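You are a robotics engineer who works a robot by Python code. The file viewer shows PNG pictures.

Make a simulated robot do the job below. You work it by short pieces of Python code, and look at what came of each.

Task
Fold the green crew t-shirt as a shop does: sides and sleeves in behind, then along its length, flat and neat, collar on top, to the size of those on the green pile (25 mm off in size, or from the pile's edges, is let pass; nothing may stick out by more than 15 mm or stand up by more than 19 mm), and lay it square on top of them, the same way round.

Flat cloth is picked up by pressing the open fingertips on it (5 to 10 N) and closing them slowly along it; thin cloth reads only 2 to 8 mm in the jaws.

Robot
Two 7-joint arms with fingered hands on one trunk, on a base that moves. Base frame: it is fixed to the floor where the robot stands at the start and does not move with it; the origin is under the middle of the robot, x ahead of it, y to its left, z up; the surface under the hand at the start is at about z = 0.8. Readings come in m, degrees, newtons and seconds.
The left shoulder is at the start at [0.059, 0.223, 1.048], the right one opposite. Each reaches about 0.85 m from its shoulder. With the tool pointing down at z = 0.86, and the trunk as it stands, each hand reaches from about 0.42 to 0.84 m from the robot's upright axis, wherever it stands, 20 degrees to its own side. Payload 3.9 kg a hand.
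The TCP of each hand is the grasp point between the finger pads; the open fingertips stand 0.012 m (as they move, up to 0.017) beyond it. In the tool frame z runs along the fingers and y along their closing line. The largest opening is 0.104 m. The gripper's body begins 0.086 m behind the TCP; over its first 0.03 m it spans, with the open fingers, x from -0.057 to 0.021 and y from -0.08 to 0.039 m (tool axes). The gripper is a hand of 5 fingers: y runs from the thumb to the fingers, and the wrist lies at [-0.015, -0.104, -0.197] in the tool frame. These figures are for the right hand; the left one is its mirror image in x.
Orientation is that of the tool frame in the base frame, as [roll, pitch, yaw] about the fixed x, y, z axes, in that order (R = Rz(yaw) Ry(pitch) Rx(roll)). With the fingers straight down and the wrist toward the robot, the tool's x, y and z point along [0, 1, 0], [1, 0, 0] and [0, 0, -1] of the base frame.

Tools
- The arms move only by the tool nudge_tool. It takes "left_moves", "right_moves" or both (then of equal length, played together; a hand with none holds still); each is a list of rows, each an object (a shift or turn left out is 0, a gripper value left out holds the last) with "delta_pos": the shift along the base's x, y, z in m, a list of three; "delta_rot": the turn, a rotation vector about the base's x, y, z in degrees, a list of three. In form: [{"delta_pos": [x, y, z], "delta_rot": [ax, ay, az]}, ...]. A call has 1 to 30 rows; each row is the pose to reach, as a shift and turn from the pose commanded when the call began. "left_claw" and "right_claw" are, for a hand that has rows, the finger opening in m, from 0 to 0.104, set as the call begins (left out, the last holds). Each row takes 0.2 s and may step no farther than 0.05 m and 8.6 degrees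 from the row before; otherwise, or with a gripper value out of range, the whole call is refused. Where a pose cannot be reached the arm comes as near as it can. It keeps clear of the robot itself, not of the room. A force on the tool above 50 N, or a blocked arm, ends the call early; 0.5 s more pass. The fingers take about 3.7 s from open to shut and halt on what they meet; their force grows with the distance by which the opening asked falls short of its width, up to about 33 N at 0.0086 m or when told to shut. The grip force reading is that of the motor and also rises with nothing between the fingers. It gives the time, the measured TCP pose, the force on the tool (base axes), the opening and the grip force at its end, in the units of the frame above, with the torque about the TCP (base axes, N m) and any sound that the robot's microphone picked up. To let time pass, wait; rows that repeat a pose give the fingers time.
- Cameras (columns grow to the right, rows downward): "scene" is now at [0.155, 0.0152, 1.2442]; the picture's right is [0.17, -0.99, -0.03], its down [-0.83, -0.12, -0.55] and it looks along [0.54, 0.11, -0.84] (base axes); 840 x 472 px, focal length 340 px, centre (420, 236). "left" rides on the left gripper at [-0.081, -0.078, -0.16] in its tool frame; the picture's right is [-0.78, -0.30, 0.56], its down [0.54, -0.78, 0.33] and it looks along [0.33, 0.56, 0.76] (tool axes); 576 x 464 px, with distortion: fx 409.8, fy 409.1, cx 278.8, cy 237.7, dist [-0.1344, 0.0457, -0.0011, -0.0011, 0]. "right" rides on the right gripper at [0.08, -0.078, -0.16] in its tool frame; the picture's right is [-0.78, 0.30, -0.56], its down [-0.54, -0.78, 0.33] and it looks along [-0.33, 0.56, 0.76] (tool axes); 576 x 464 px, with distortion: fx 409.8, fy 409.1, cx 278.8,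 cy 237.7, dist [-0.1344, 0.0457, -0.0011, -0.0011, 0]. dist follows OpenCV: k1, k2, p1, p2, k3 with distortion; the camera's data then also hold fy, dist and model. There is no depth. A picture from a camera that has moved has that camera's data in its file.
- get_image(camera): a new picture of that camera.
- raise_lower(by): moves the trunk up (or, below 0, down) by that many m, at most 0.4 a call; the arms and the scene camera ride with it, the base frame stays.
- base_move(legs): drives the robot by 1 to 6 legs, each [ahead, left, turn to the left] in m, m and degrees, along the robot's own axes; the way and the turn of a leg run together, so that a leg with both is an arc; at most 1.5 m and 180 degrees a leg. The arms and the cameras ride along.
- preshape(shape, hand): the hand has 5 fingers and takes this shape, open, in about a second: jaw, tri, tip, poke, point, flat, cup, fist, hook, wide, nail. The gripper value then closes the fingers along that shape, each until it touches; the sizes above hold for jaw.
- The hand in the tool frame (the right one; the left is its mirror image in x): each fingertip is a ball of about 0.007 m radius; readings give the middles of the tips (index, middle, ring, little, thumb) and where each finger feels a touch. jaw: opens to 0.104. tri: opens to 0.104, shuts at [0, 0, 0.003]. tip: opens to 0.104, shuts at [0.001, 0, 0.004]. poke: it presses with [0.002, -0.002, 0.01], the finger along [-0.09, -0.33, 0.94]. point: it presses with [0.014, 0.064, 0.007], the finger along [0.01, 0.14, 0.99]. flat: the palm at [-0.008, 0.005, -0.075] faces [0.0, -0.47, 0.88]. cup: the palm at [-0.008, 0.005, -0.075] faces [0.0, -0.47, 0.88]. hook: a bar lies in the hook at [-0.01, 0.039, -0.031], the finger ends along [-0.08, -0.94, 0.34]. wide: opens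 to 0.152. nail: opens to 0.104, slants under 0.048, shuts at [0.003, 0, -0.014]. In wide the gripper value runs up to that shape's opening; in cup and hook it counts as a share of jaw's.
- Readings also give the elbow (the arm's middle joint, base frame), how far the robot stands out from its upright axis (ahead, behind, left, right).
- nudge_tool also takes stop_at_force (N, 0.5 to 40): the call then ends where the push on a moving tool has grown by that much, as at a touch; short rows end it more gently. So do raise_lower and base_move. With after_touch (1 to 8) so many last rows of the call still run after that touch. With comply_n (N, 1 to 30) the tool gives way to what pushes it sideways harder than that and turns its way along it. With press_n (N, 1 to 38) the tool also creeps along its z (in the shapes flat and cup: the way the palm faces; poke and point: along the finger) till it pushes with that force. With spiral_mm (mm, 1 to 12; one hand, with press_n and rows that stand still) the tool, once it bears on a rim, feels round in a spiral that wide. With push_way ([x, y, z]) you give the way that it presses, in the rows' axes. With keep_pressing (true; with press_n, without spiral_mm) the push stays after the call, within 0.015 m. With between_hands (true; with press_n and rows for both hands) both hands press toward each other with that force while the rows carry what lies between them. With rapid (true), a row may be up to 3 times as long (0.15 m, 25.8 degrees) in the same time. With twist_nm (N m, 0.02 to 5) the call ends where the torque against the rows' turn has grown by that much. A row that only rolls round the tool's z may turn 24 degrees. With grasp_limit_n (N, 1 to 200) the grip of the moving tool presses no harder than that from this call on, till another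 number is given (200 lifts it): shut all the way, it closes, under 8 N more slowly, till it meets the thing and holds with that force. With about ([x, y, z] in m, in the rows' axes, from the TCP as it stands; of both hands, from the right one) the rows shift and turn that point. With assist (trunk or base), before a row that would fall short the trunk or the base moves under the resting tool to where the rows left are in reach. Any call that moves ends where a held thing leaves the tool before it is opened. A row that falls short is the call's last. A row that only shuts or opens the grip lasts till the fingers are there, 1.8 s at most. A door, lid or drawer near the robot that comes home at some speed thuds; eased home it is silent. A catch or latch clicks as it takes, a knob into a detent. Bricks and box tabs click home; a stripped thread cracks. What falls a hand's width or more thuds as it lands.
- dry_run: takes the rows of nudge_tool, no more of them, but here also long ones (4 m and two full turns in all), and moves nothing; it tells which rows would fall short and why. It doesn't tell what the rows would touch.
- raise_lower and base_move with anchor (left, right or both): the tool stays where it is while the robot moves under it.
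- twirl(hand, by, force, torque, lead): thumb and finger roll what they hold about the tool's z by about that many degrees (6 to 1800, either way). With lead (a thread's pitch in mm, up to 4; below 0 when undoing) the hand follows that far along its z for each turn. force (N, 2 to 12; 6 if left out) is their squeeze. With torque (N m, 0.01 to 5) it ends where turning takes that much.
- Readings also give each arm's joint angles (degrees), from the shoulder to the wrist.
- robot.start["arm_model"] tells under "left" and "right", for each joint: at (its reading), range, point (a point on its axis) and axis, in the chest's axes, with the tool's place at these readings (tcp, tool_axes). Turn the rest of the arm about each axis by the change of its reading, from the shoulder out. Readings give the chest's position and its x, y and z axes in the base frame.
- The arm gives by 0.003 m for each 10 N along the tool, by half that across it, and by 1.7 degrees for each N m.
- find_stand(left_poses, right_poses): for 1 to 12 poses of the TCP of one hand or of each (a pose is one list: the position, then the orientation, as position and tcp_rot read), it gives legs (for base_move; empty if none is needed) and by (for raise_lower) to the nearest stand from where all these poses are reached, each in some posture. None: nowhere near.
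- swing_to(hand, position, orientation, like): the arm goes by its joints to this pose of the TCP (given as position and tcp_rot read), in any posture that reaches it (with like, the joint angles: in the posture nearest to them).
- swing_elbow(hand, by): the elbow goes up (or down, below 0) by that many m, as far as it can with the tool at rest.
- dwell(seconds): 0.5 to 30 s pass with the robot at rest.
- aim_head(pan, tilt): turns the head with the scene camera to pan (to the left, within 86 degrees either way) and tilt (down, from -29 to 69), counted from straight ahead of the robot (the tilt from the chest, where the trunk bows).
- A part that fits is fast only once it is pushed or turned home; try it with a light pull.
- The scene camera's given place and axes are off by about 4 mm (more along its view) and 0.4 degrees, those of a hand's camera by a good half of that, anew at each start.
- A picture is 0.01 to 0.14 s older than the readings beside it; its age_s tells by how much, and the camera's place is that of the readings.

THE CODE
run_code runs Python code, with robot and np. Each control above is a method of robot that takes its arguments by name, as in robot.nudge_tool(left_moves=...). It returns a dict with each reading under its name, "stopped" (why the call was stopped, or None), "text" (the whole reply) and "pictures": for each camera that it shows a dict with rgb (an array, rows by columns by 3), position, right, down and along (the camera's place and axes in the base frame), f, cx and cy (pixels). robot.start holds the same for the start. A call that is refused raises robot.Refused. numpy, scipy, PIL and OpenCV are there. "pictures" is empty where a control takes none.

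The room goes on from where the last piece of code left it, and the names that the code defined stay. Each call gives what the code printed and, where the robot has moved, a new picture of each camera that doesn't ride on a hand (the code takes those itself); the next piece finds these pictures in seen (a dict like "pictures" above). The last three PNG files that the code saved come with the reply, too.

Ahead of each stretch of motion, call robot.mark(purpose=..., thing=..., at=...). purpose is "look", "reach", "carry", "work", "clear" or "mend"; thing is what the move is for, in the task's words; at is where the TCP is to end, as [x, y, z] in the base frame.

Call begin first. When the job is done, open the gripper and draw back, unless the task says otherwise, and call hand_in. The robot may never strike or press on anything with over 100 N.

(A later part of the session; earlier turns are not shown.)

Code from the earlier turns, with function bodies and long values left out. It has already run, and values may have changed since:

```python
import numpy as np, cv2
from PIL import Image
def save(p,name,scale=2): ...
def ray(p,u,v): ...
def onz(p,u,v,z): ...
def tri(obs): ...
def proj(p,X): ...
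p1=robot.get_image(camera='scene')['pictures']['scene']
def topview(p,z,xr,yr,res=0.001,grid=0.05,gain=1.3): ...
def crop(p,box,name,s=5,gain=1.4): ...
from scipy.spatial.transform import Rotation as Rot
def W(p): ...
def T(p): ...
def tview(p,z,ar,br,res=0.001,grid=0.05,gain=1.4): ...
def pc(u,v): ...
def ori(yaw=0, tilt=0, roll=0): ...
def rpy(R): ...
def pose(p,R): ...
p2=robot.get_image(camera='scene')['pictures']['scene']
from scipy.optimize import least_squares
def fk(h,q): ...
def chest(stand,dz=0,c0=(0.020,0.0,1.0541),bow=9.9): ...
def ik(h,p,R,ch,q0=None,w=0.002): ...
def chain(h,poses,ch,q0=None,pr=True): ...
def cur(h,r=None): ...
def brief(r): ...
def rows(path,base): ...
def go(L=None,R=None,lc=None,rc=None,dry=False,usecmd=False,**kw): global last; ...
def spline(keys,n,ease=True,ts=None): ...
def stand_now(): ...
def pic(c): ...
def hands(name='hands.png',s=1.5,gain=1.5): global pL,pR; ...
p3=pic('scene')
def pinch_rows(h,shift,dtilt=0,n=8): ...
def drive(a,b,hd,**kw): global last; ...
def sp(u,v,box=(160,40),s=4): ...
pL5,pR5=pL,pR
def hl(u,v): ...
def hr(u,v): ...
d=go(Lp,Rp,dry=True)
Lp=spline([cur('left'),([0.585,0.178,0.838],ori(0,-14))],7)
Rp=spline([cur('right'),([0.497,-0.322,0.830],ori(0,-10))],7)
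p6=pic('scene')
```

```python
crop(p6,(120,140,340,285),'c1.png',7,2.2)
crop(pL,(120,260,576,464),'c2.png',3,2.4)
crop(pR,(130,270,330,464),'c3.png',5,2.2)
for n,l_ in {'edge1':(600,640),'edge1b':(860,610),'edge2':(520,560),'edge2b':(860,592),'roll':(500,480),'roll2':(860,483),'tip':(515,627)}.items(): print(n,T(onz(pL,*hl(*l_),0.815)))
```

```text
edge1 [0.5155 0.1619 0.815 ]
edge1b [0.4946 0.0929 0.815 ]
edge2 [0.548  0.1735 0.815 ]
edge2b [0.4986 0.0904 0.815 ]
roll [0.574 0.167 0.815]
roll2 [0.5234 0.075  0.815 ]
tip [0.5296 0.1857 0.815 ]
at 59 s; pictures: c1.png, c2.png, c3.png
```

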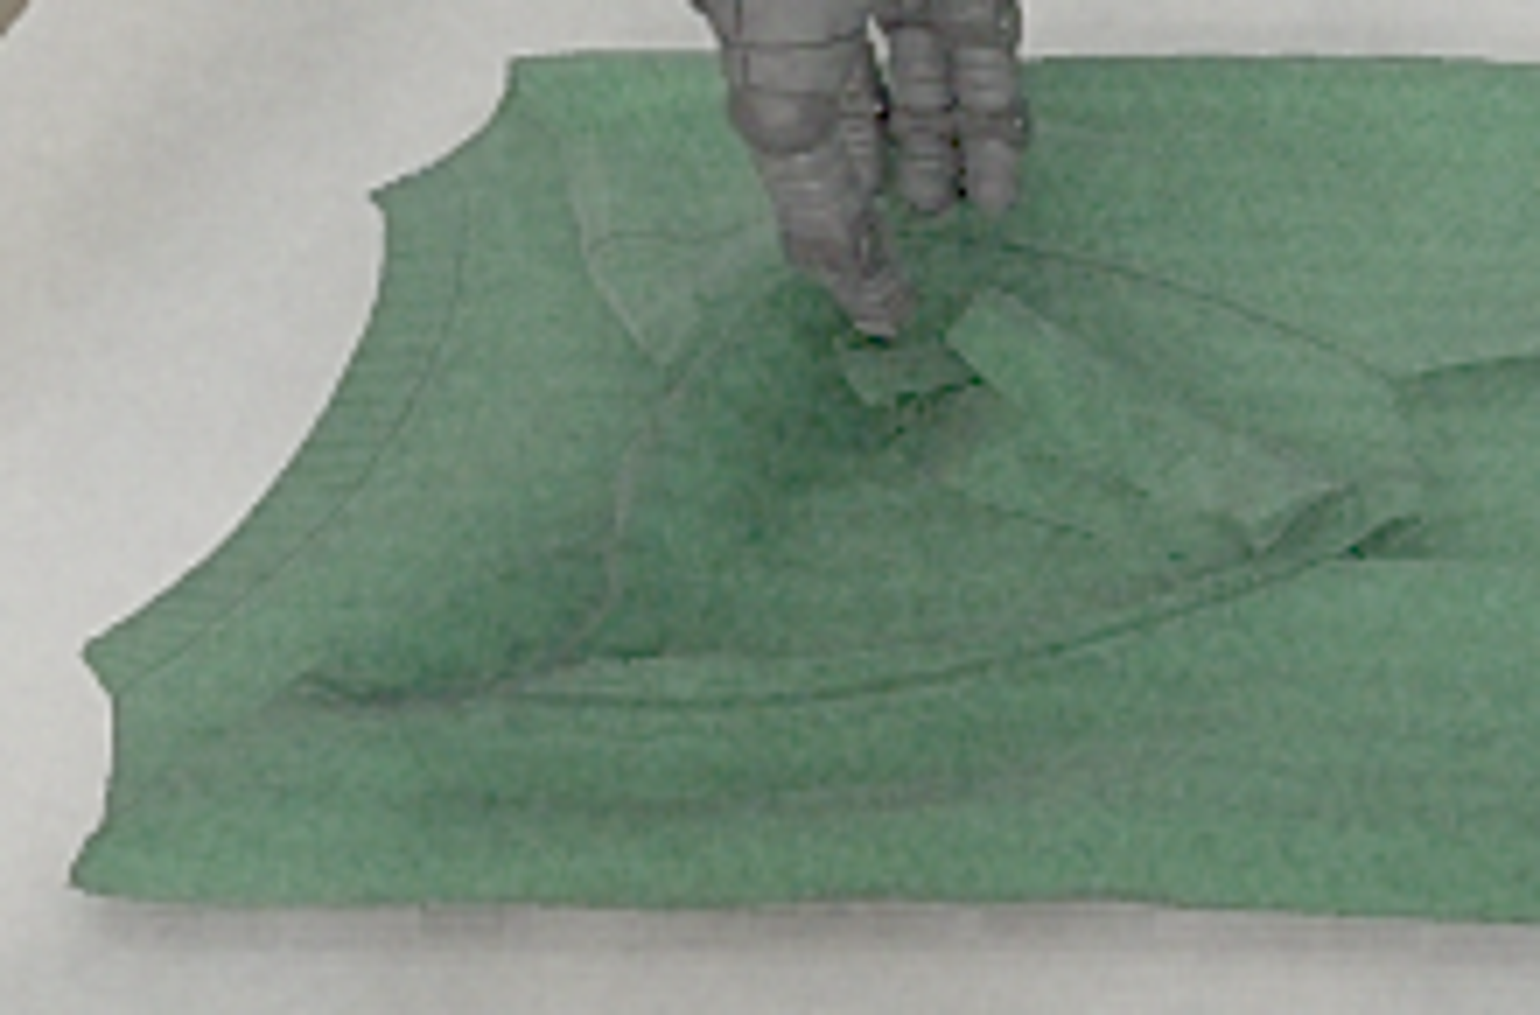

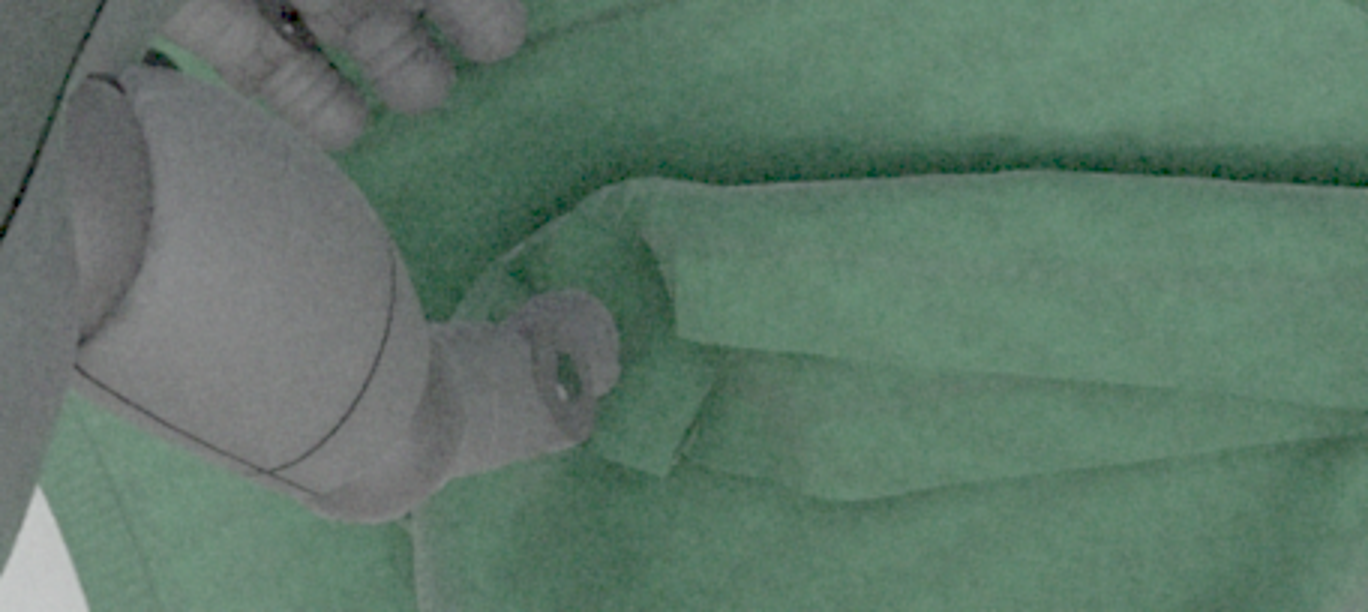

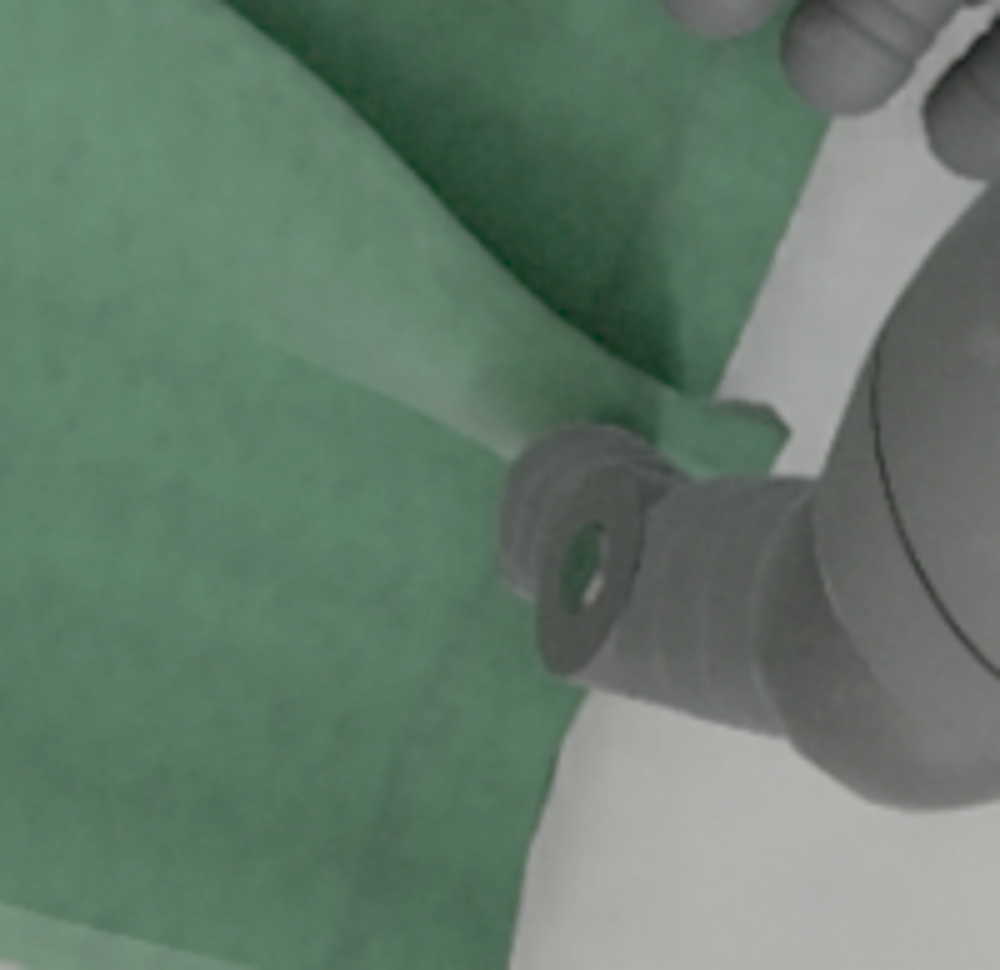

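```python
robot.mark(purpose="work",thing="green crew t-shirt, brush the near cuff and hem corner flat",at=[float(x) for x in W([0.68,0.15,0.835])])
L1=spline([cur('left'),([0.55,0.176,0.853],ori(-4,4)),([0.518,0.172,0.831],ori(-8,22))],7)
L2=spline([L1[-1],([0.56,0.167,0.829],ori(-8,22)),([0.62,0.158,0.829],ori(-8,22)),([0.675,0.15,0.833],ori(-8,22))],11)
L3=spline([L2[-1],([0.70,0.13,0.865],ori(-5,16)),([0.70,0.07,0.91],ori(0,8))],5)
R1=spline([cur('right'),([0.52,-0.322,0.8245],ori(0,8)),([0.56,-0.322,0.825],ori(0,14))],10)
R2=spline([R1[-1],([0.575,-0.335,0.85],ori(5,10)),([0.57,-0.36,0.89],ori(15,4))],13)
d=go(L1+L2+L3,R1+R2,dry=True)
if 'every row' in d['text']:
    r=go(L1+L2+L3,R1+R2)
    hands()
    p6=pic('scene');Image.fromarray(tview(p6,0.808,(0.3,0.8),(-0.45,0.45),0.0006,0.05,1.8)).save('tv.png')
```

```text
every row is in reach
left fingertips at the last pose, as now bent (base frame): [[0.702, 0.199, 0.91], [0.699, 0.216, 0.91], [0.695, 0.233, 0.914], [0.693, 0.247, 0.927], [0.648, 0.195, 0.903]]
right fingertips at the last pose, as now bent (base frame): [[0.649, -0.229, 0.888], [0.657, -0.244, 0.888], [0.663, -0.259, 0.892], [0.671, -0.272, 0.904], [0.602, -0.258, 0.885]]
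t 64.6 stopped None
  left [0.7002 0.0692 0.9108] yaw,tilt,roll [-0.   8.3  0.1] F [-0.1  0.   0. ] w 0.0398 gf 0.1 q [ 90  32 -66  78  48 -72  42]
  right [ 0.5698 -0.3605  0.8898] yaw,tilt,roll [14.9  4.1  0.3] F [ 0.1 -0.2 -0.2] w 0.0421 gf 0.0 q [  89   58  -70  106 -114   67 -146]
  | left joints allow a turn about the tool's z of: [80.0, -90.0]
  | right joints allow a turn about the tool's z of: [330.0, -10.0]
at 65 s; pictures: scene, hands.png, tv.png
```

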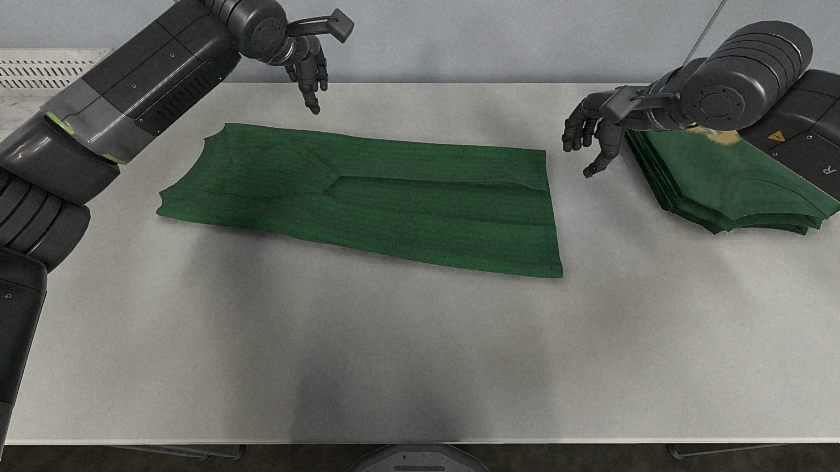

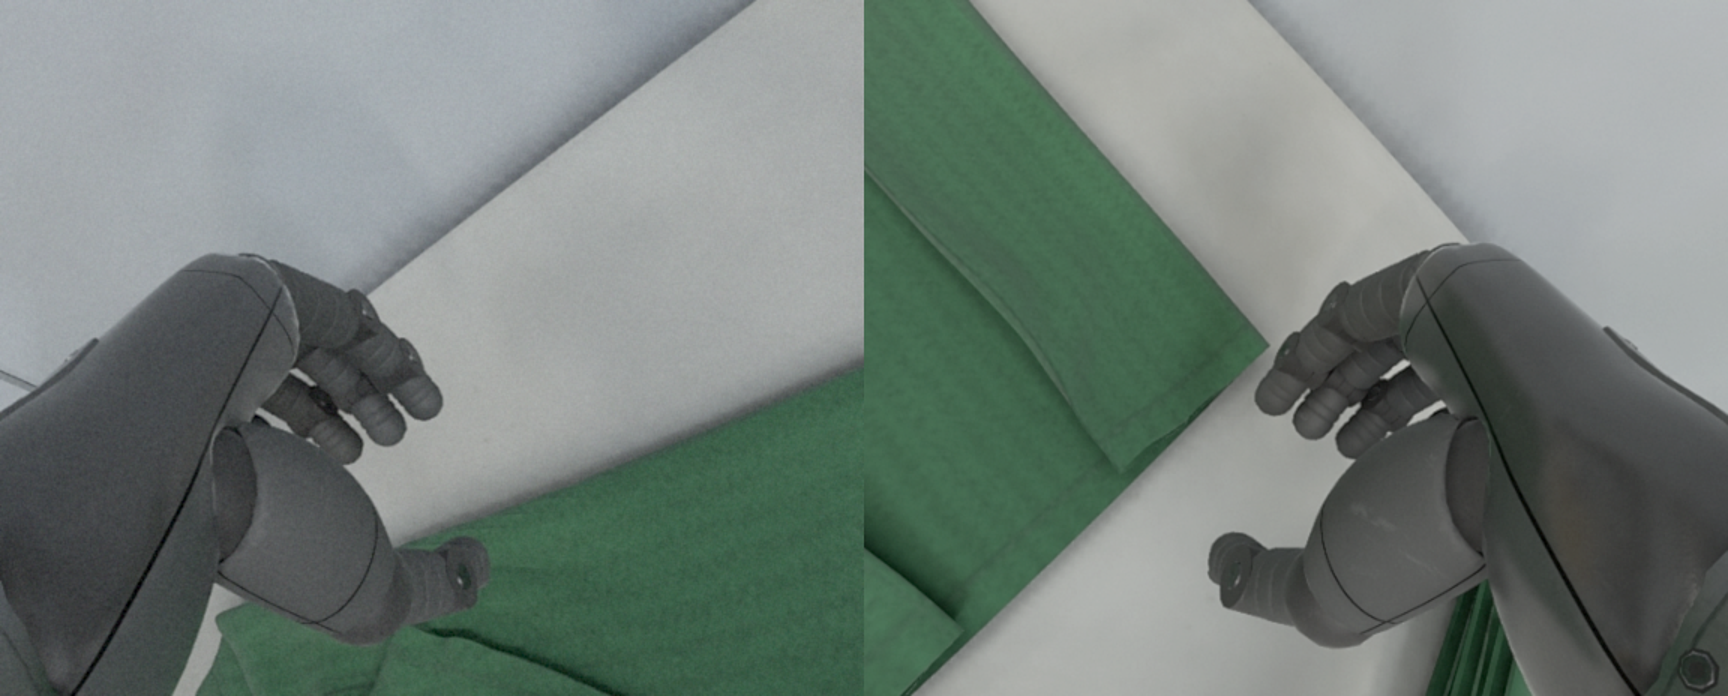

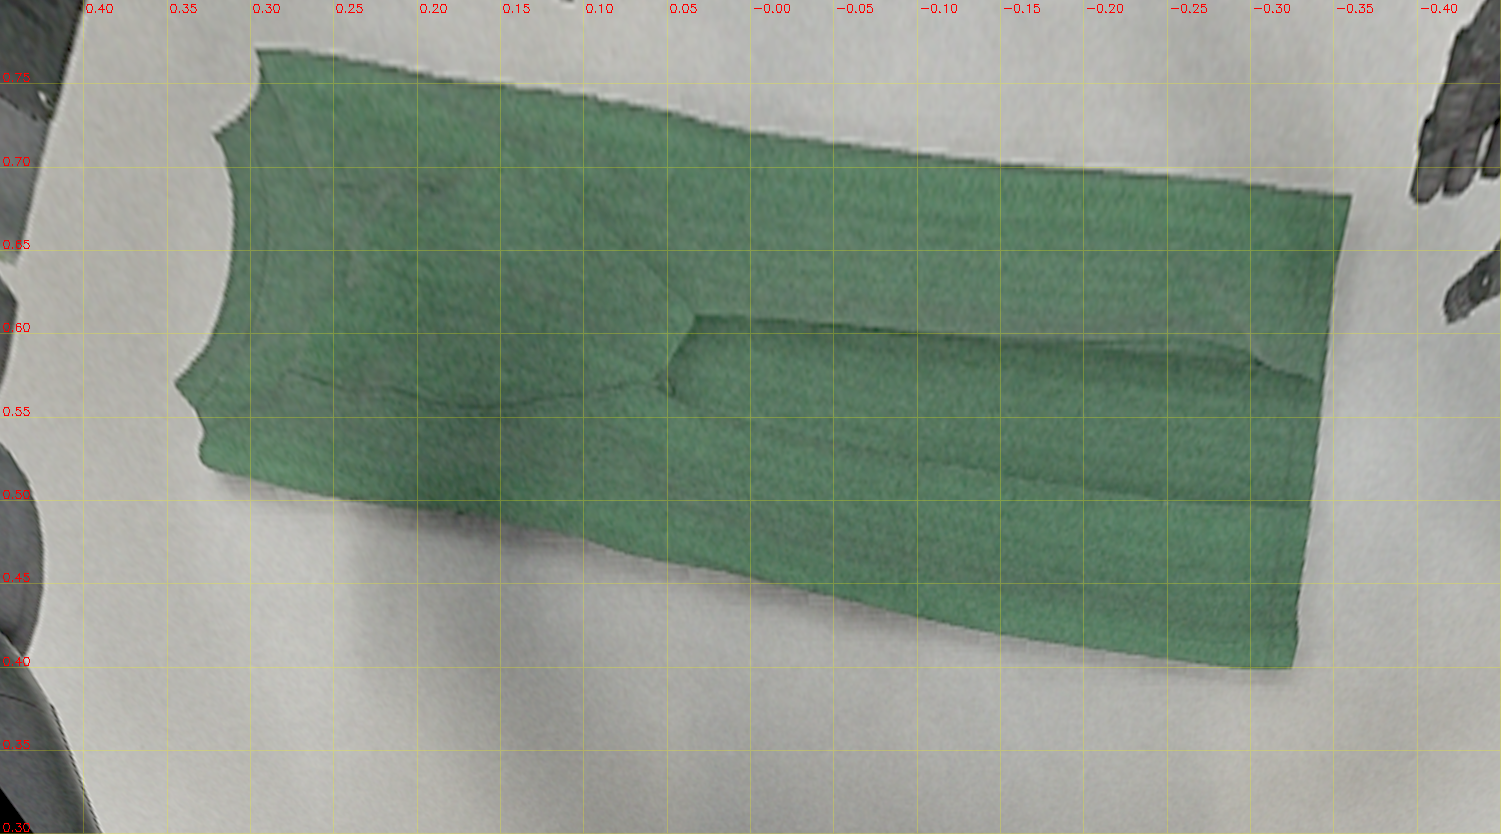

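```python
def greenmask(p):
    im=np.asarray(p['rgb']).astype(float)
    g=(im[...,1]-0.5*(im[...,0]+im[...,2]))/(im.sum(2)/3+10)
    return cv2.GaussianBlur(g,(0,0),0.6)
def edge_profile(p,z,ar,br,res=0.001):
    q=dict(p)
    for k in ['position','right','down','along']: q[k]=T(p[k])
    xs=np.arange(ar[1],ar[0],-res); ys=np.arange(br[1],br[0],-res)
    X,Y=np.meshgrid(xs,ys,indexing='ij')
    uv=proj(q,np.stack([X.ravel(),Y.ravel(),np.full(X.size,z)],1))
    m=cv2.remap(greenmask(p).astype(np.float32),uv[:,0].reshape(X.shape).astype(np.float32),uv[:,1].reshape(X.shape).astype(np.float32),cv2.INTER_LINEAR)
    return xs,ys,m
def widths(p,zn=0.806,zf=0.812,ar=(0.3,0.85),bs=np.arange(0.28,-0.32,-0.04),th=0.2):
    xs,ys,mn=edge_profile(p,zn,ar,(-0.45,0.45)); _,_,mf=edge_profile(p,zf,ar,(-0.45,0.45))
    for b in bs:
        j=np.argmin(abs(ys-b)); i=np.where(mn[:,j]>th)[0]; k=np.where(mf[:,j]>th)[0]
        if len(i): print('b %.2f near %.3f far %.3f  w %.3f'%(b,xs[i[-1]],xs[k[0]],xs[k[0]]-xs[i[-1]]))
widths(p6)
X,res=tri([(pR5,*hr(1588,152)),(p1,*pc(125,312)),(p0_scene,640+187/6,30+168/6)]);print('pile FL',T(X),res)
crop(p6,(600,100,840,250),'c1.png',6,1.8)
crop(p3,(560,0,820,140),'c2.png',6,1.8)
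crop(p6,(140,110,380,260),'c3.png',6,2.3)
```

```text
b 0.28 near 0.509 far 0.764  w 0.255
b 0.24 near 0.502 far 0.757  w 0.255
b 0.20 near 0.497 far 0.750  w 0.253
b 0.16 near 0.493 far 0.743  w 0.250
b 0.12 near 0.484 far 0.740  w 0.256
b 0.08 near 0.471 far 0.732  w 0.261
b 0.04 near 0.463 far 0.725  w 0.262
b 0.00 near 0.456 far 0.715  w 0.259
b -0.04 near 0.446 far 0.710  w 0.264
b -0.08 near 0.437 far 0.705  w 0.268
b -0.12 near 0.427 far 0.699  w 0.272
b -0.16 near 0.420 far 0.695  w 0.275
b -0.20 near 0.414 far 0.693  w 0.279
b -0.24 near 0.408 far 0.690  w 0.282
b -0.28 near 0.402 far 0.686  w 0.284
b -0.32 near 0.400 far 0.681  w 0.281
pile FL [ 0.8106 -0.5115  0.8608] [np.float64(0.005243780488252121), np.float64(0.0040005001130563244), np.float64(0.002969506393832417)]
at 65 s; pictures: c1.png, c2.png, c3.png
```

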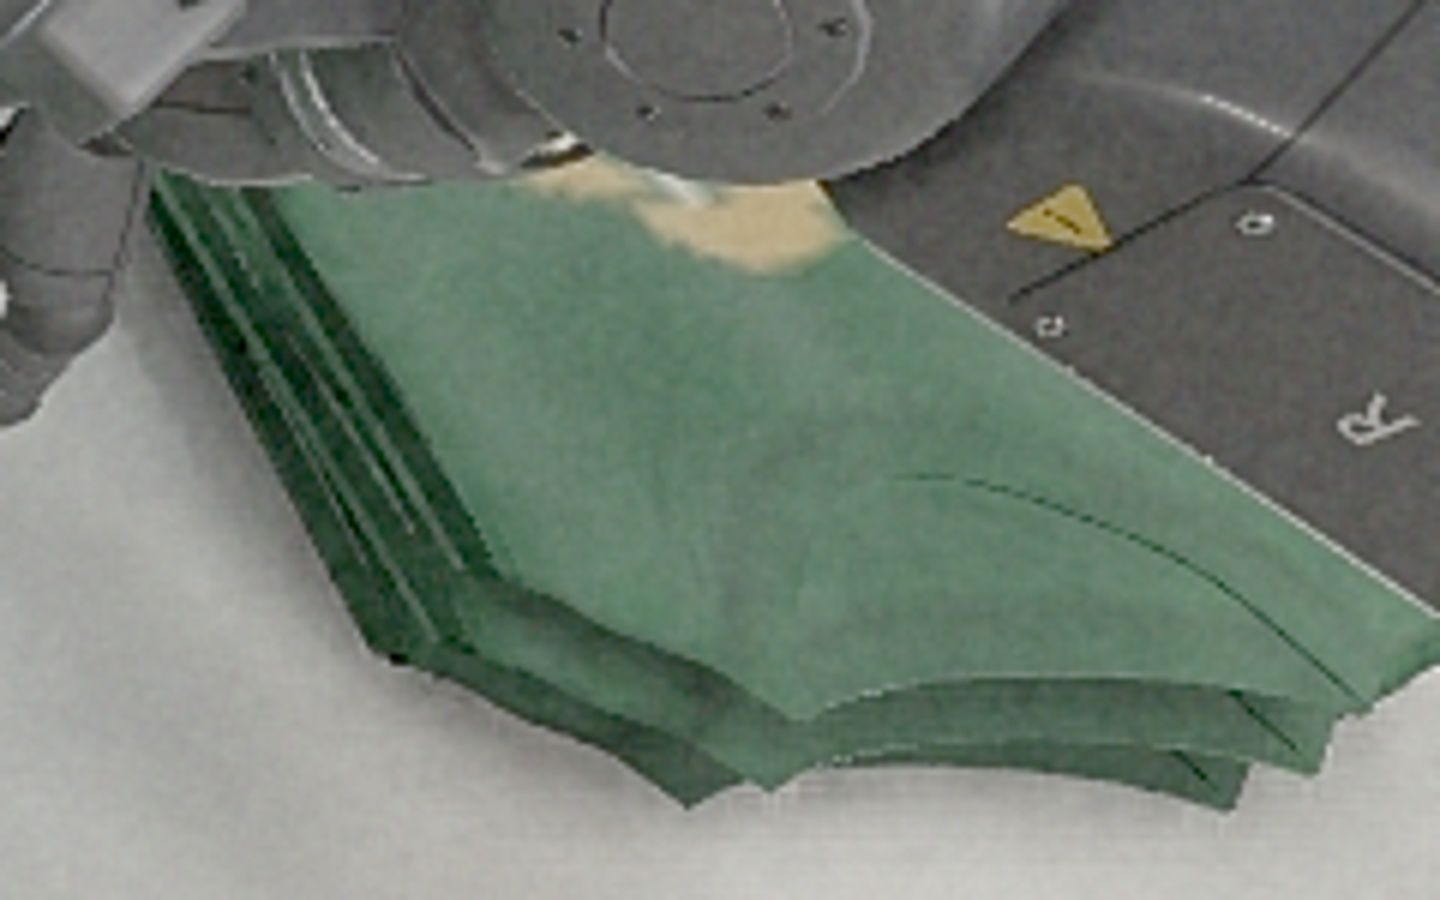

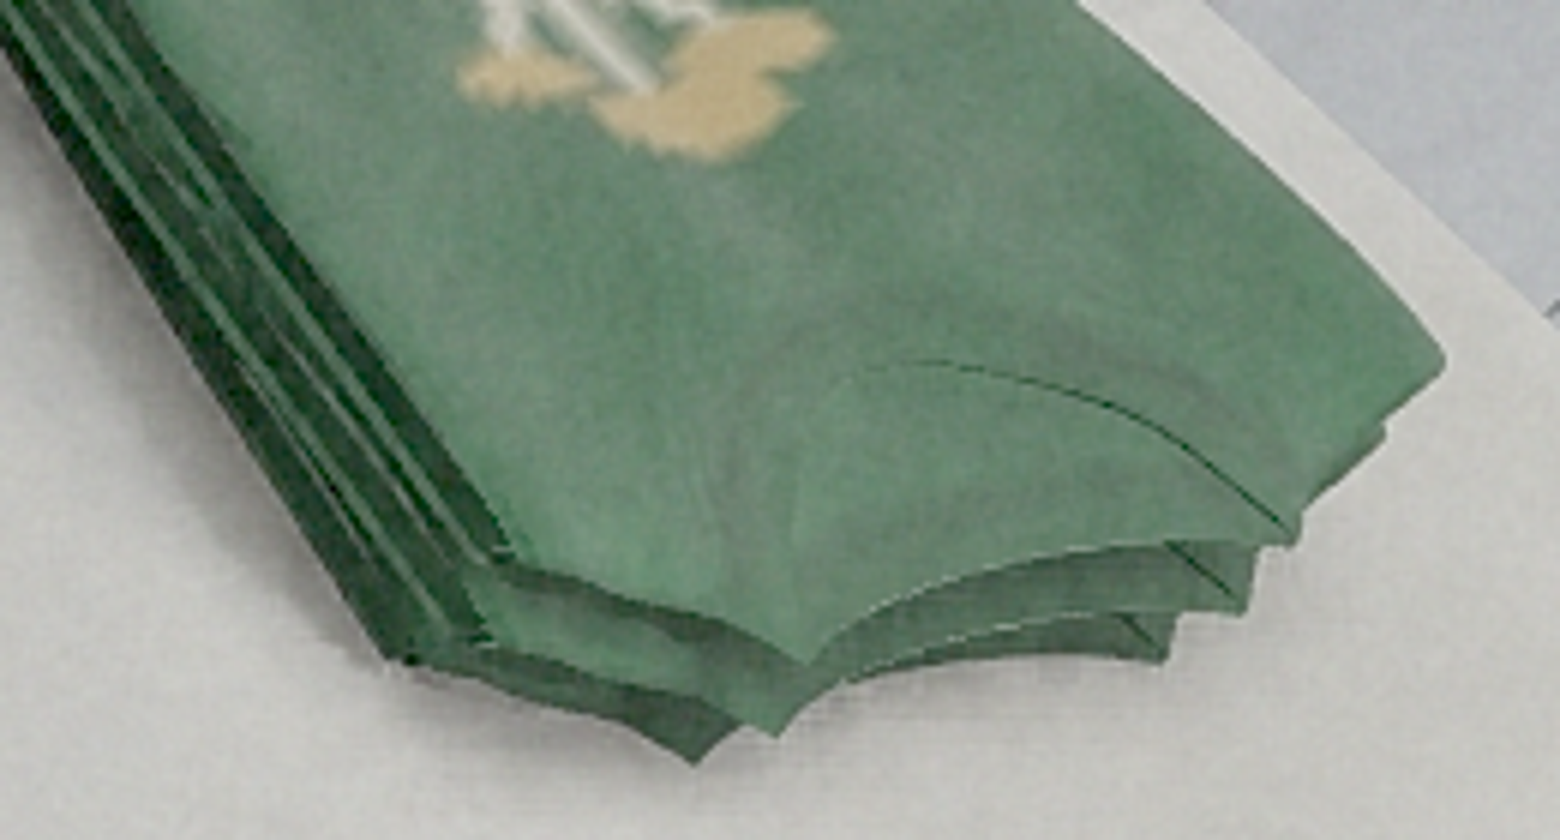

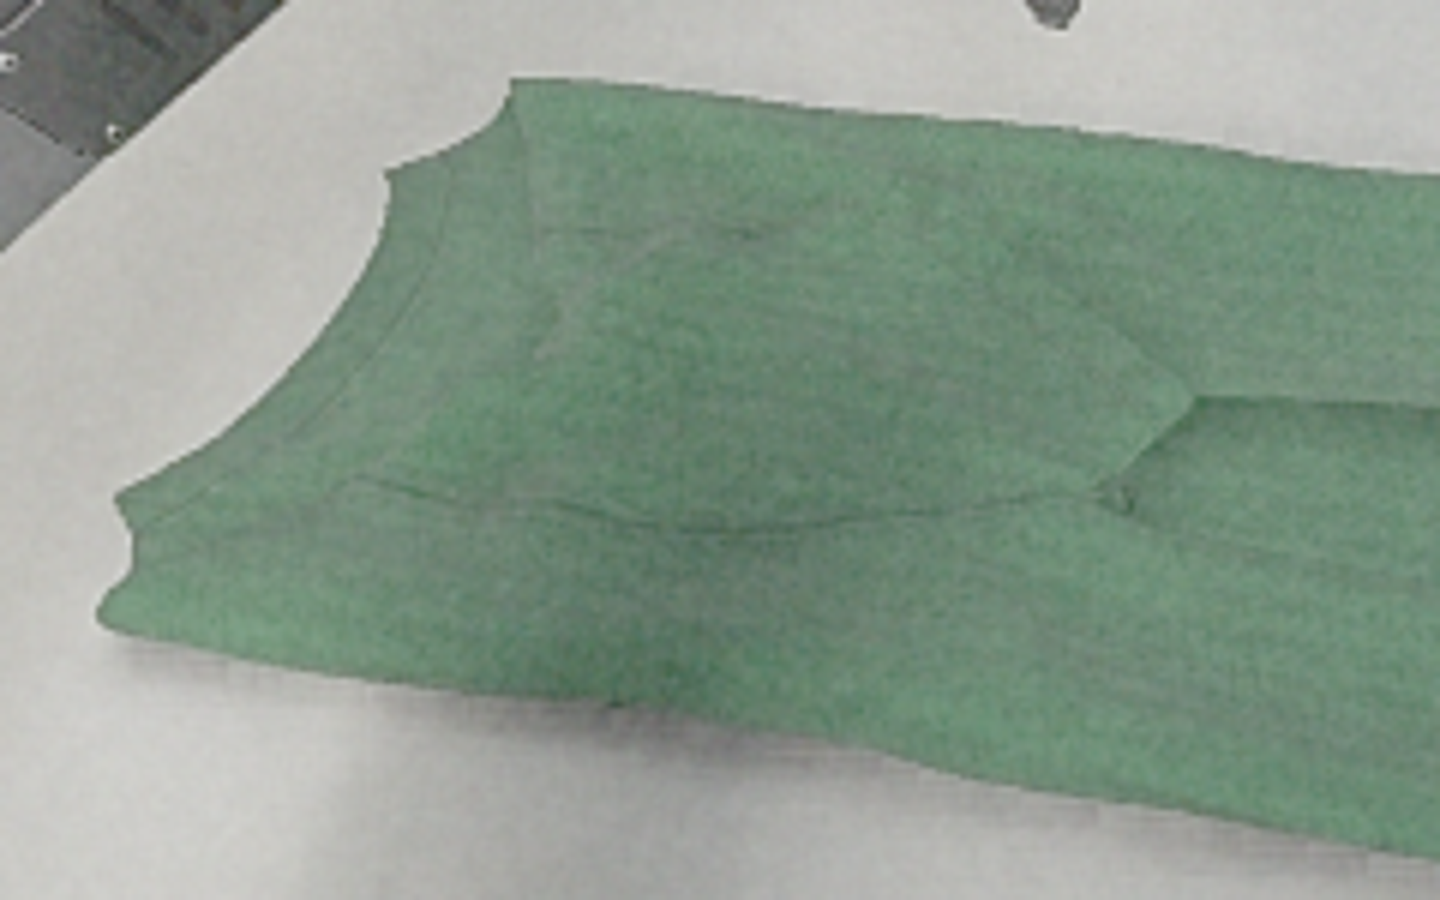

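```python
def cz(x0,y0,s): return lambda u,v:(x0+(u+.5)/s-.5,y0+(v+.5)/s-.5)
x2=cz(0,0,2); x15=cz(0,0,1.5); c6=cz(600,100,6); c3=cz(560,0,6); c0=cz(640,30,6)
OBS={
'hemN':[(p0_scene,x2(1350,621)),(p1,x2(828,531)),(p2,x2(1234,428)),(p3,(579,258))],
'hemF':[(p1,x2(489,259)),(p3,(465,24.5)),(p0_right,x15(477,234))],
'pitF':[(p0_scene,x2(759,190)),(p2,x2(611,49)),(p3,(246,62)),(p0_left,x15(546,152)),(p0_right,x15(104,24))],
'cuffF':[(p0_scene,x2(777,161)),(p2,x2(627,14)),(p3,(253,41)),(p0_left,x15(532,114)),(p0_right,x15(146,7))],
'colF':[(p0_scene,x2(443,313)),(p2,x2(268,227)),(p3,(55,175)),(p0_left,x15(402,524))],
'pitN':[(p0_scene,x2(726,642)),(p2,x2(651,533)),(pL5,hl(783,520))],
'colN':[(p0_scene,x2(386,445)),(p2,x2(236,383))],
'P_colL':[(p1,pc(1040,742)),(p3,c3(806,664)),(p6,c6(797,722)),(p0_scene,c0(1040,962))],
'P_colR':[(p1,pc(1300,570)),(p3,c3(1296,546)),(p6,c6(1372,712))],
'P_shR':[(p1,pc(1328,437)),(p3,c3(1446,360))],
'P_shL':[(p1,pc(785,730)),(p3,c3(510,560)),(p6,c6(492,572)),(p0_scene,c0(706,822))],
'P_FL':[(pR5,hr(1588,152)),(p1,pc(125,312)),(p0_scene,c0(187,168))],
'P_bcolL':[(p1,pc(1012,843)),(p3,c3(696,765)),(p6,c6(688,808)),(p0_scene,c0(890,1055))],
'P_bcolR':[(p1,pc(1285,676)),(p3,c3(1166,661)),(p6,c6(1232,809))],
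'P_mcolL':[(p1,pc(1055,803)),(p3,c3(775,738)),(p6,c6(770,792)),(p0_scene,c0(992,1037))],
}
KNOWN={'hemF':[0.8164,-0.3353,0.800],'cuffF':[0.8580,0.063,0.802],'pitN':[0.310,0.074,0.801],'hemN':[0.3165,-0.3425,0.801]}
def corr(p,x):
    if 'dist' in p: return p
    M=np.array([p['right'],p['down'],p['along']]).T
    M2=M@Rot.from_rotvec(x[:3]).as_matrix(); q=dict(p)
    q['right'],q['down'],q['along']=M2.T; q['position']=np.array(p['position'])+M@x[3:6]
    return q
names=list(OBS)
X0=np.array([tri([(p,*uv) for p,uv in OBS[n]])[0] for n in names])
def f(x):
    out=[x[:3]/np.radians(0.4),x[3:6]/0.005]; X=x[6:].reshape(-1,3)
    for n,Xn in zip(names,X):
        for p,uv in OBS[n]: out.append((proj(corr(p,x),Xn)[0]-uv)/(2.0 if 'dist' in p else 0.7))
        if n in KNOWN: out.append((T(Xn)-KNOWN[n])/0.002)
        if not n.startswith('P_'): out.append([(Xn[2]-0.801)/0.0015])
    return np.concatenate(out)
s=least_squares(f,np.r_[np.zeros(6),X0.ravel()],loss='soft_l1'); CAL=s.x[:6]
print(np.degrees(CAL[:3]),CAL[3:],np.sqrt(np.mean(f(s.x)**2)))
for n,Xn in zip(names,s.x[6:].reshape(-1,3)): print(n,T(Xn),[np.round(np.linalg.norm(proj(corr(p,CAL),Xn)[0]-uv),1) for p,uv in OBS[n]])
def pic(c):
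    p=robot.get_image(camera=c)['pictures'][c]
    return corr(p,CAL) if c=='scene' else p
```

```text
[ 0.2336 -0.2328 -0.6228] [-0.002   0.0034  0.0036] 0.5273925971142388
hemN [ 0.3176 -0.3396  0.801 ] [np.float64(0.4), np.float64(0.7), np.float64(0.3), np.float64(0.6)]
hemF [ 0.8148 -0.3342  0.7995] [np.float64(0.2), np.float64(0.4), np.float64(0.5)]
pitF [0.8097 0.0805 0.8004] [np.float64(0.1), np.float64(0.2), np.float64(0.9), np.float64(2.8), np.float64(1.1)]
cuffF [0.8587 0.0632 0.8019] [np.float64(0.4), np.float64(0.3), np.float64(0.7), np.float64(2.2), np.float64(3.1)]
colF [0.6319 0.3663 0.8009] [np.float64(0.4), np.float64(0.4), np.float64(0.7), np.float64(1.3)]
pitN [0.3104 0.0736 0.8014] [np.float64(0.5), np.float64(0.4), np.float64(2.1)]
colN [0.4805 0.3648 0.801 ] [np.float64(0.2), np.float64(0.2)]
P_colL [ 0.4799 -0.5796  0.8467] [np.float64(0.3), np.float64(0.2), np.float64(0.2), np.float64(0.2)]
P_colR [ 0.49   -0.7344  0.8408] [np.float64(1.5), np.float64(0.7), np.float64(0.6)]
P_shR [ 0.5211 -0.7798  0.8616] [np.float64(0.5), np.float64(0.2)]
P_shL [ 0.5247 -0.5197  0.8522] [np.float64(0.8), np.float64(0.1), np.float64(0.5), np.float64(0.2)]
P_FL [ 0.8361 -0.5192  0.8489] [np.float64(1.1), np.float64(0.3), np.float64(0.2)]
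P_bcolL [ 0.4873 -0.5876  0.8014] [np.float64(0.5), np.float64(0.4), np.float64(0.2), np.float64(0.2)]
P_bcolR [ 0.4867 -0.7307  0.8041] [np.float64(0.2), np.float64(0.2), np.float64(0.1)]
P_mcolL [ 0.4786 -0.592   0.8195] [np.float64(0.1), np.float64(0.2), np.float64(0.2), np.float64(0.1)]
at 65 s; pictures: none, as the robot has not moved
```

```python
def avgpic(c,n=6):
    ps=[pic(c) for _ in range(n)]; q=dict(ps[0]); q['rgb']=np.mean([np.asarray(p['rgb']).astype(float) for p in ps],0); return q
def enh(im,lo=2,hi=98):
    g=im[...,1].astype(float); m=(im[...,1].astype(int)-im[...,0])>12
    l,h=np.percentile(g[m],[lo,hi]) if m.sum()>50 else (0,255)
    o=np.clip((g-l)/(h-l+1e-6)*200+30,0,255).astype(np.uint8)
    return np.dstack([o,o,o])
def gview(p,z,ar,br,res=0.0005,grid=0.02):
    q=dict(p)
    for k in ['position','right','down','along']: q[k]=T(p[k])
    xs=np.arange(ar[1],ar[0],-res); ys=np.arange(br[1],br[0],-res)
    X,Y=np.meshgrid(xs,ys,indexing='ij')
    uv=proj(q,np.stack([X.ravel(),Y.ravel(),np.full(X.size,z)],1))
    im=cv2.remap(np.asarray(p['rgb']).astype(np.float32),uv[:,0].reshape(X.shape).astype(np.float32),uv[:,1].reshape(X.shape).astype(np.float32),cv2.INTER_CUBIC)
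    im=np.ascontiguousarray(enh(im))
    for x in np.arange(np.ceil(ar[0]/grid)*grid,ar[1],grid):
        r_=int(round((ar[1]-x)/res)); cv2.putText(im,f'{x:.2f}',(2,r_+4),0,0.4,(255,0,0),1)
        for y in np.arange(np.ceil(br[0]/grid)*grid,br[1],grid): cv2.circle(im,(int(round((br[1]-y)/res)),r_),1,(255,60,0),-1)
    for y in np.arange(np.ceil(br[0]/grid)*grid,br[1],grid*2): cv2.putText(im,f'{y:.2f}',(int(round((br[1]-y)/res))-14,12),0,0.4,(255,0,0),1)
    return im
p7=avgpic('scene',8)
Image.fromarray(gview(p7,0.807,(0.43,0.80),(-0.05,0.40),0.0004)).save('tv.png')
widths(p7)
```

```text
b 0.28 near 0.503 far 0.755  w 0.252
b 0.24 near 0.496 far 0.750  w 0.254
b 0.20 near 0.491 far 0.742  w 0.251
b 0.16 near 0.487 far 0.737  w 0.250
b 0.12 near 0.479 far 0.733  w 0.254
b 0.08 near 0.467 far 0.727  w 0.260
b 0.04 near 0.460 far 0.719  w 0.259
b 0.00 near 0.452 far 0.711  w 0.259
b -0.04 near 0.443 far 0.706  w 0.263
b -0.08 near 0.434 far 0.700  w 0.266
b -0.12 near 0.425 far 0.697  w 0.272
b -0.16 near 0.418 far 0.693  w 0.275
b -0.20 near 0.413 far 0.692  w 0.279
b -0.24 near 0.408 far 0.689  w 0.281
b -0.28 near 0.403 far 0.686  w 0.283
b -0.32 near 0.403 far 0.681  w 0.278
at 65 s; pictures: tv.png
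```

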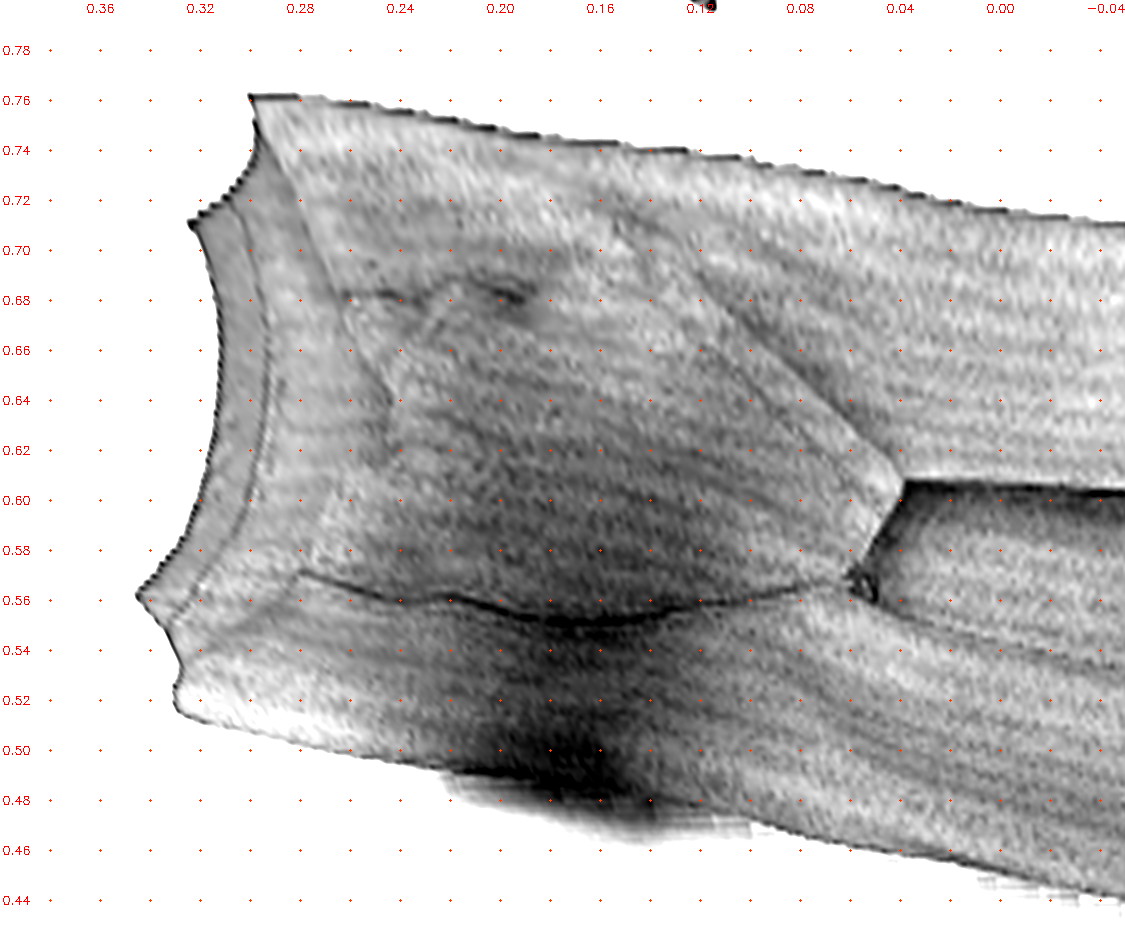

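```python
def tip_to_tcp(tip,R,off):  # tip centre (table frame) -> tcp
    return np.array(tip,float)-T(R@np.array(off))
RLa=ori(-35,16); RRd=ori(48,25)
thumb=[0,-0.0115,0.003]
La=tip_to_tcp([0.718,0.243,0.835],RLa,thumb); Rd=tip_to_tcp([0.556,0.15,0.835],RRd,thumb)
print(La,Rd)
Lp=spline([cur('left'),([0.715,0.17,0.89],ori(-18,12)),(La,RLa)],12); Lp+= [Lp[-1]]*5
Rp=spline([cur('right'),([0.55,-0.1,0.90],ori(35,14)),([0.555,0.08,0.875],ori(45,22)),(Rd,RRd)],17)
d=go(Lp+[(La-[0,0,0.025],RLa)]*2,Rp+[(Rd-[0,0,0.025],RRd),(Rd+[-0.05,0.007,-0.025],RRd)],dry=True)
```

```text
[0.7264 0.2371 0.8411] [0.5621 0.1568 0.8426]
every row is in reach
left fingertips at the last pose, as now bent (base frame): [[0.691, 0.353, 0.819], [0.698, 0.369, 0.819], [0.704, 0.385, 0.823], [0.708, 0.399, 0.836], [0.645, 0.381, 0.805]]
right fingertips at the last pose, as now bent (base frame): [[0.481, 0.283, 0.825], [0.496, 0.275, 0.826], [0.508, 0.265, 0.829], [0.519, 0.254, 0.841], [0.46, 0.237, 0.803]]
at 65 s; pictures: scene
```

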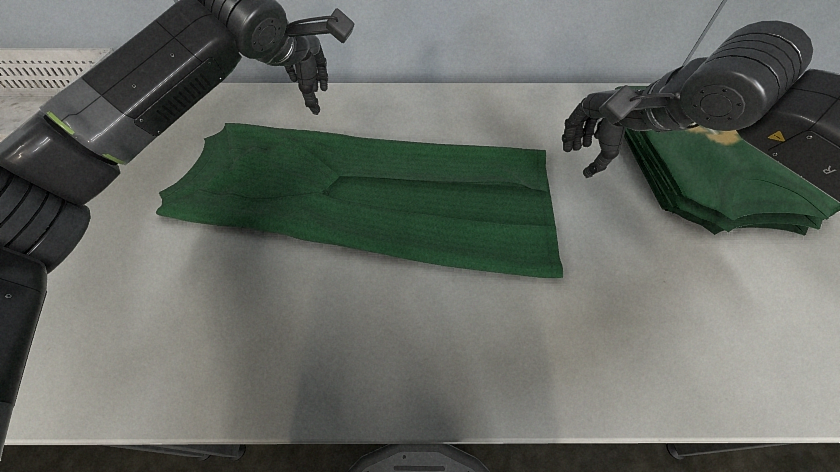

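```python
robot.mark(purpose="mend",thing="green crew t-shirt, slide the near flap back out at the shoulder",at=[float(x) for x in W([0.51,0.165,0.82])])
thumb=[0,-0.015,0.003]
La=tip_to_tcp([0.718,0.243,0.832],RLa,thumb); Rd=tip_to_tcp([0.556,0.15,0.832],RRd,thumb)
Lp=spline([cur('left'),([0.715,0.17,0.89],ori(-18,12)),(La,RLa)],12); Lp+= [Lp[-1]]*5
Rp=spline([cur('right'),([0.55,-0.1,0.90],ori(35,14)),([0.555,0.08,0.875],ori(45,22)),(Rd,RRd)],17)
r=go(Lp,Rp,0.015,0.015)
if r['stopped'] is None:
    r=go([cur('left')]*9,[cur('right')]*9,press_n=5,push_way=[0,0,-1])
    hands()
```

```text
t 69.0 stopped None
  left [0.7291 0.2368 0.8383] yaw,tilt,roll [-34.7  15.9  -0.1] F [-0.3  0.2  0. ] w 0.014 gf 0.1 q [ 81  38 -48  42  94 -57 -47]
  right [0.5643 0.1617 0.8407] yaw,tilt,roll [48.2 25.  -0.2] F [-0.1 -0.4  0.3] w 0.016 gf 0.0 q [  89   -8  -88   69 -145   39 -129]
  | left joints allow a turn about the tool's z of: [10.0, -130.0]
  | right joints allow a turn about the tool's z of: [50.0, -20.0]
t 71.2 stopped None
  left [0.7287 0.236  0.8201] yaw,tilt,roll [-34.7  15.9  -0.1] F [-0.1  0.1  1. ] w 0.014 gf 0.1 q [ 79  38 -47  41  94 -56 -49]
  right [0.5644 0.1617 0.8238] yaw,tilt,roll [48.2 25.  -0.2] F [ 0.1 -0.4  1.2] w 0.016 gf 0.0 q [  87   -8  -89   68 -147   38 -129]
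  | left joints allow a turn about the tool's z of: [10.0, -130.0]
  | right joints allow a turn about the tool's z of: [50.0, -20.0]
at 71 s; pictures: scene, hands.png
```

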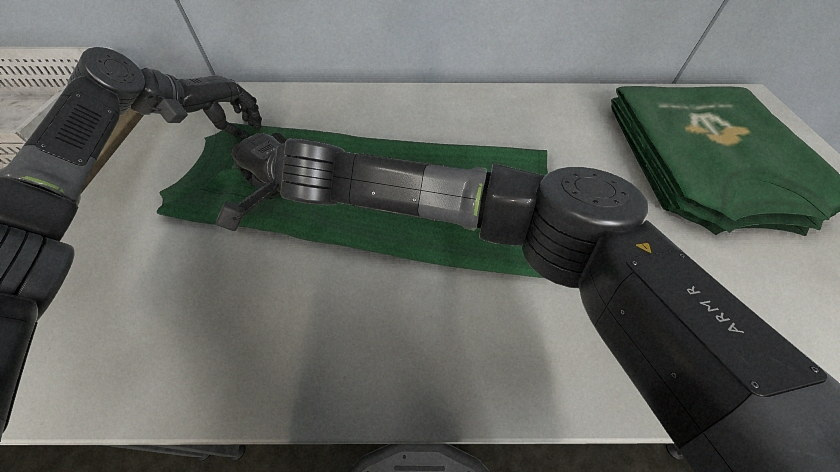

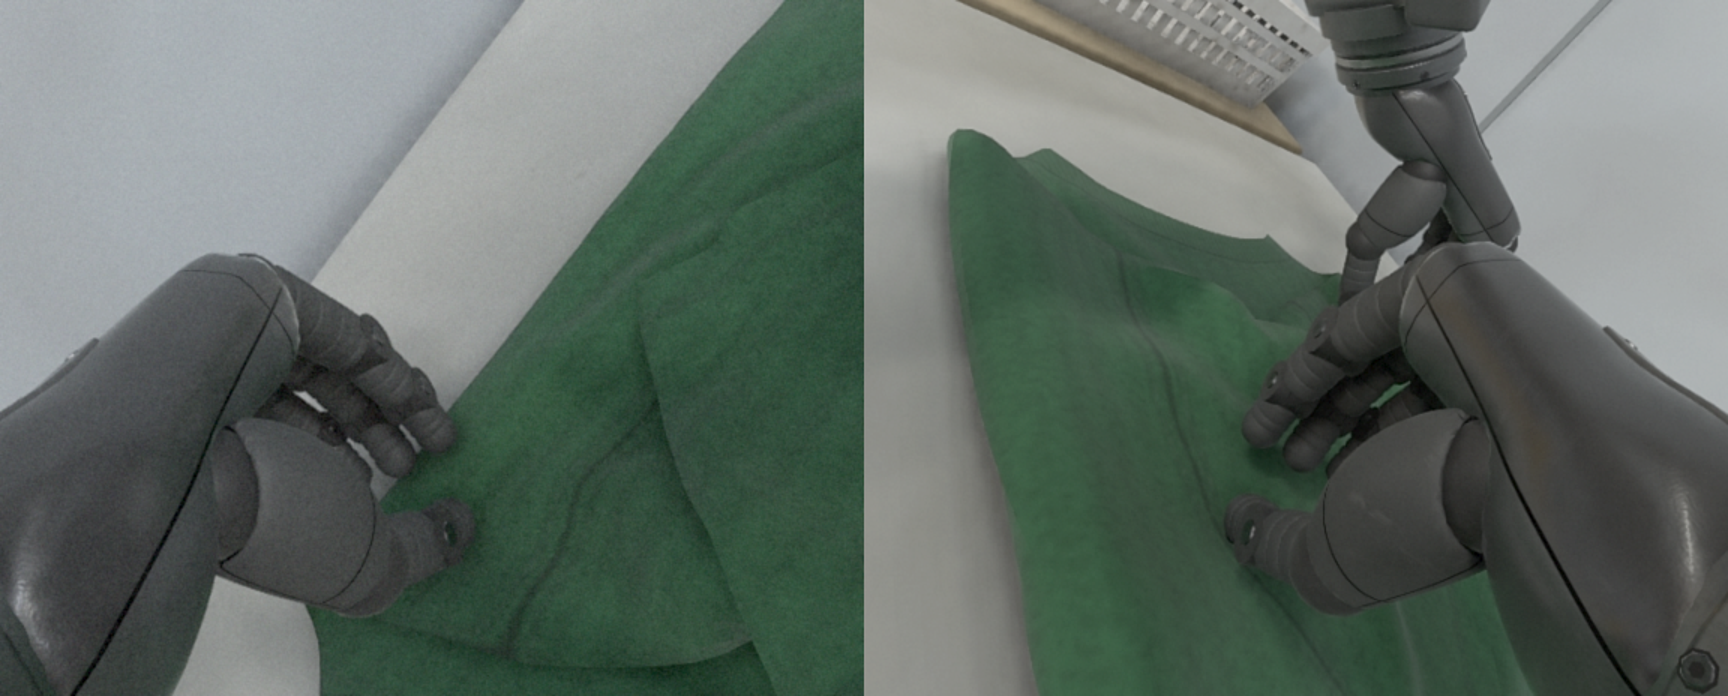

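```python
r=go([cur('left')]*4,None,press_n=6,push_way=[0,0,-1],keep_pressing=True)
pr,Rr=cur('right'); dv=np.array([-0.99,0.13,0])
r=go(None,[(pr+dv*s_,Rr) for s_ in [0,0.002,0.006,0.011,0.016,0.021,0.026,0.03]],press_n=3,push_way=[0,0,-1])
hands()
p7=pic('scene');widths(p7)
Image.fromarray(tview(p7,0.808,(0.35,0.85),(-0.45,0.45),0.0006,0.05,1.8)).save('tv.png')
```

```text
t 72.5 stopped None
  left [0.7289 0.2364 0.8181] yaw,tilt,roll [-34.6  15.9  -0.1] F [-1.4  0.4  5.7] w 0.0156 gf 0.0 q [ 79  37 -47  40  94 -56 -50]
  right [0.564  0.1614 0.8236] yaw,tilt,roll [48.2 25.  -0.2] F [ 0.  -0.4  1.6] w 0.014 gf 0.1 q [  87   -8  -89   68 -147   38 -129]
  | left joints allow a turn about the tool's z of: [10.0, -130.0]
t 74.8 stopped None
  left [0.7291 0.2358 0.8191] yaw,tilt,roll [-34.7  16.   -0. ] F [0.2 0.3 6.8] w 0.0133 gf 0.1 q [ 79  37 -47  41  94 -56 -49]
  right [0.5347 0.1649 0.8222] yaw,tilt,roll [48.2 25.  -0.3] F [ 1.7 -0.2  2.2] w 0.0168 gf 0.0 q [  85   -8  -89   74 -152   42 -124]
  | right joints allow a turn about the tool's z of: [50.0, -20.0]
b 0.28 near 0.496 far 0.721  w 0.225
b 0.24 near 0.487 far 0.744  w 0.257
b 0.20 near 0.503 far 0.737  w 0.234
b 0.16 near 0.471 far 0.729  w 0.258
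b 0.12 near 0.463 far 0.726  w 0.263
b 0.08 near 0.457 far 0.719  w 0.262
b 0.04 near 0.450 far 0.711  w 0.261
b 0.00 near 0.443 far 0.705  w 0.262
b -0.04 near 0.434 far 0.702  w 0.268
b -0.08 near 0.427 far 0.700  w 0.273
b -0.12 near 0.421 far 0.696  w 0.275
b -0.16 near 0.417 far 0.693  w 0.276
b -0.20 near 0.412 far 0.691  w 0.279
b -0.24 near 0.408 far 0.689  w 0.281
b -0.28 near 0.609 far 0.686  w 0.077
b -0.32 near 0.598 far 0.680  w 0.082
at 75 s; pictures: scene, hands.png, tv.png
```

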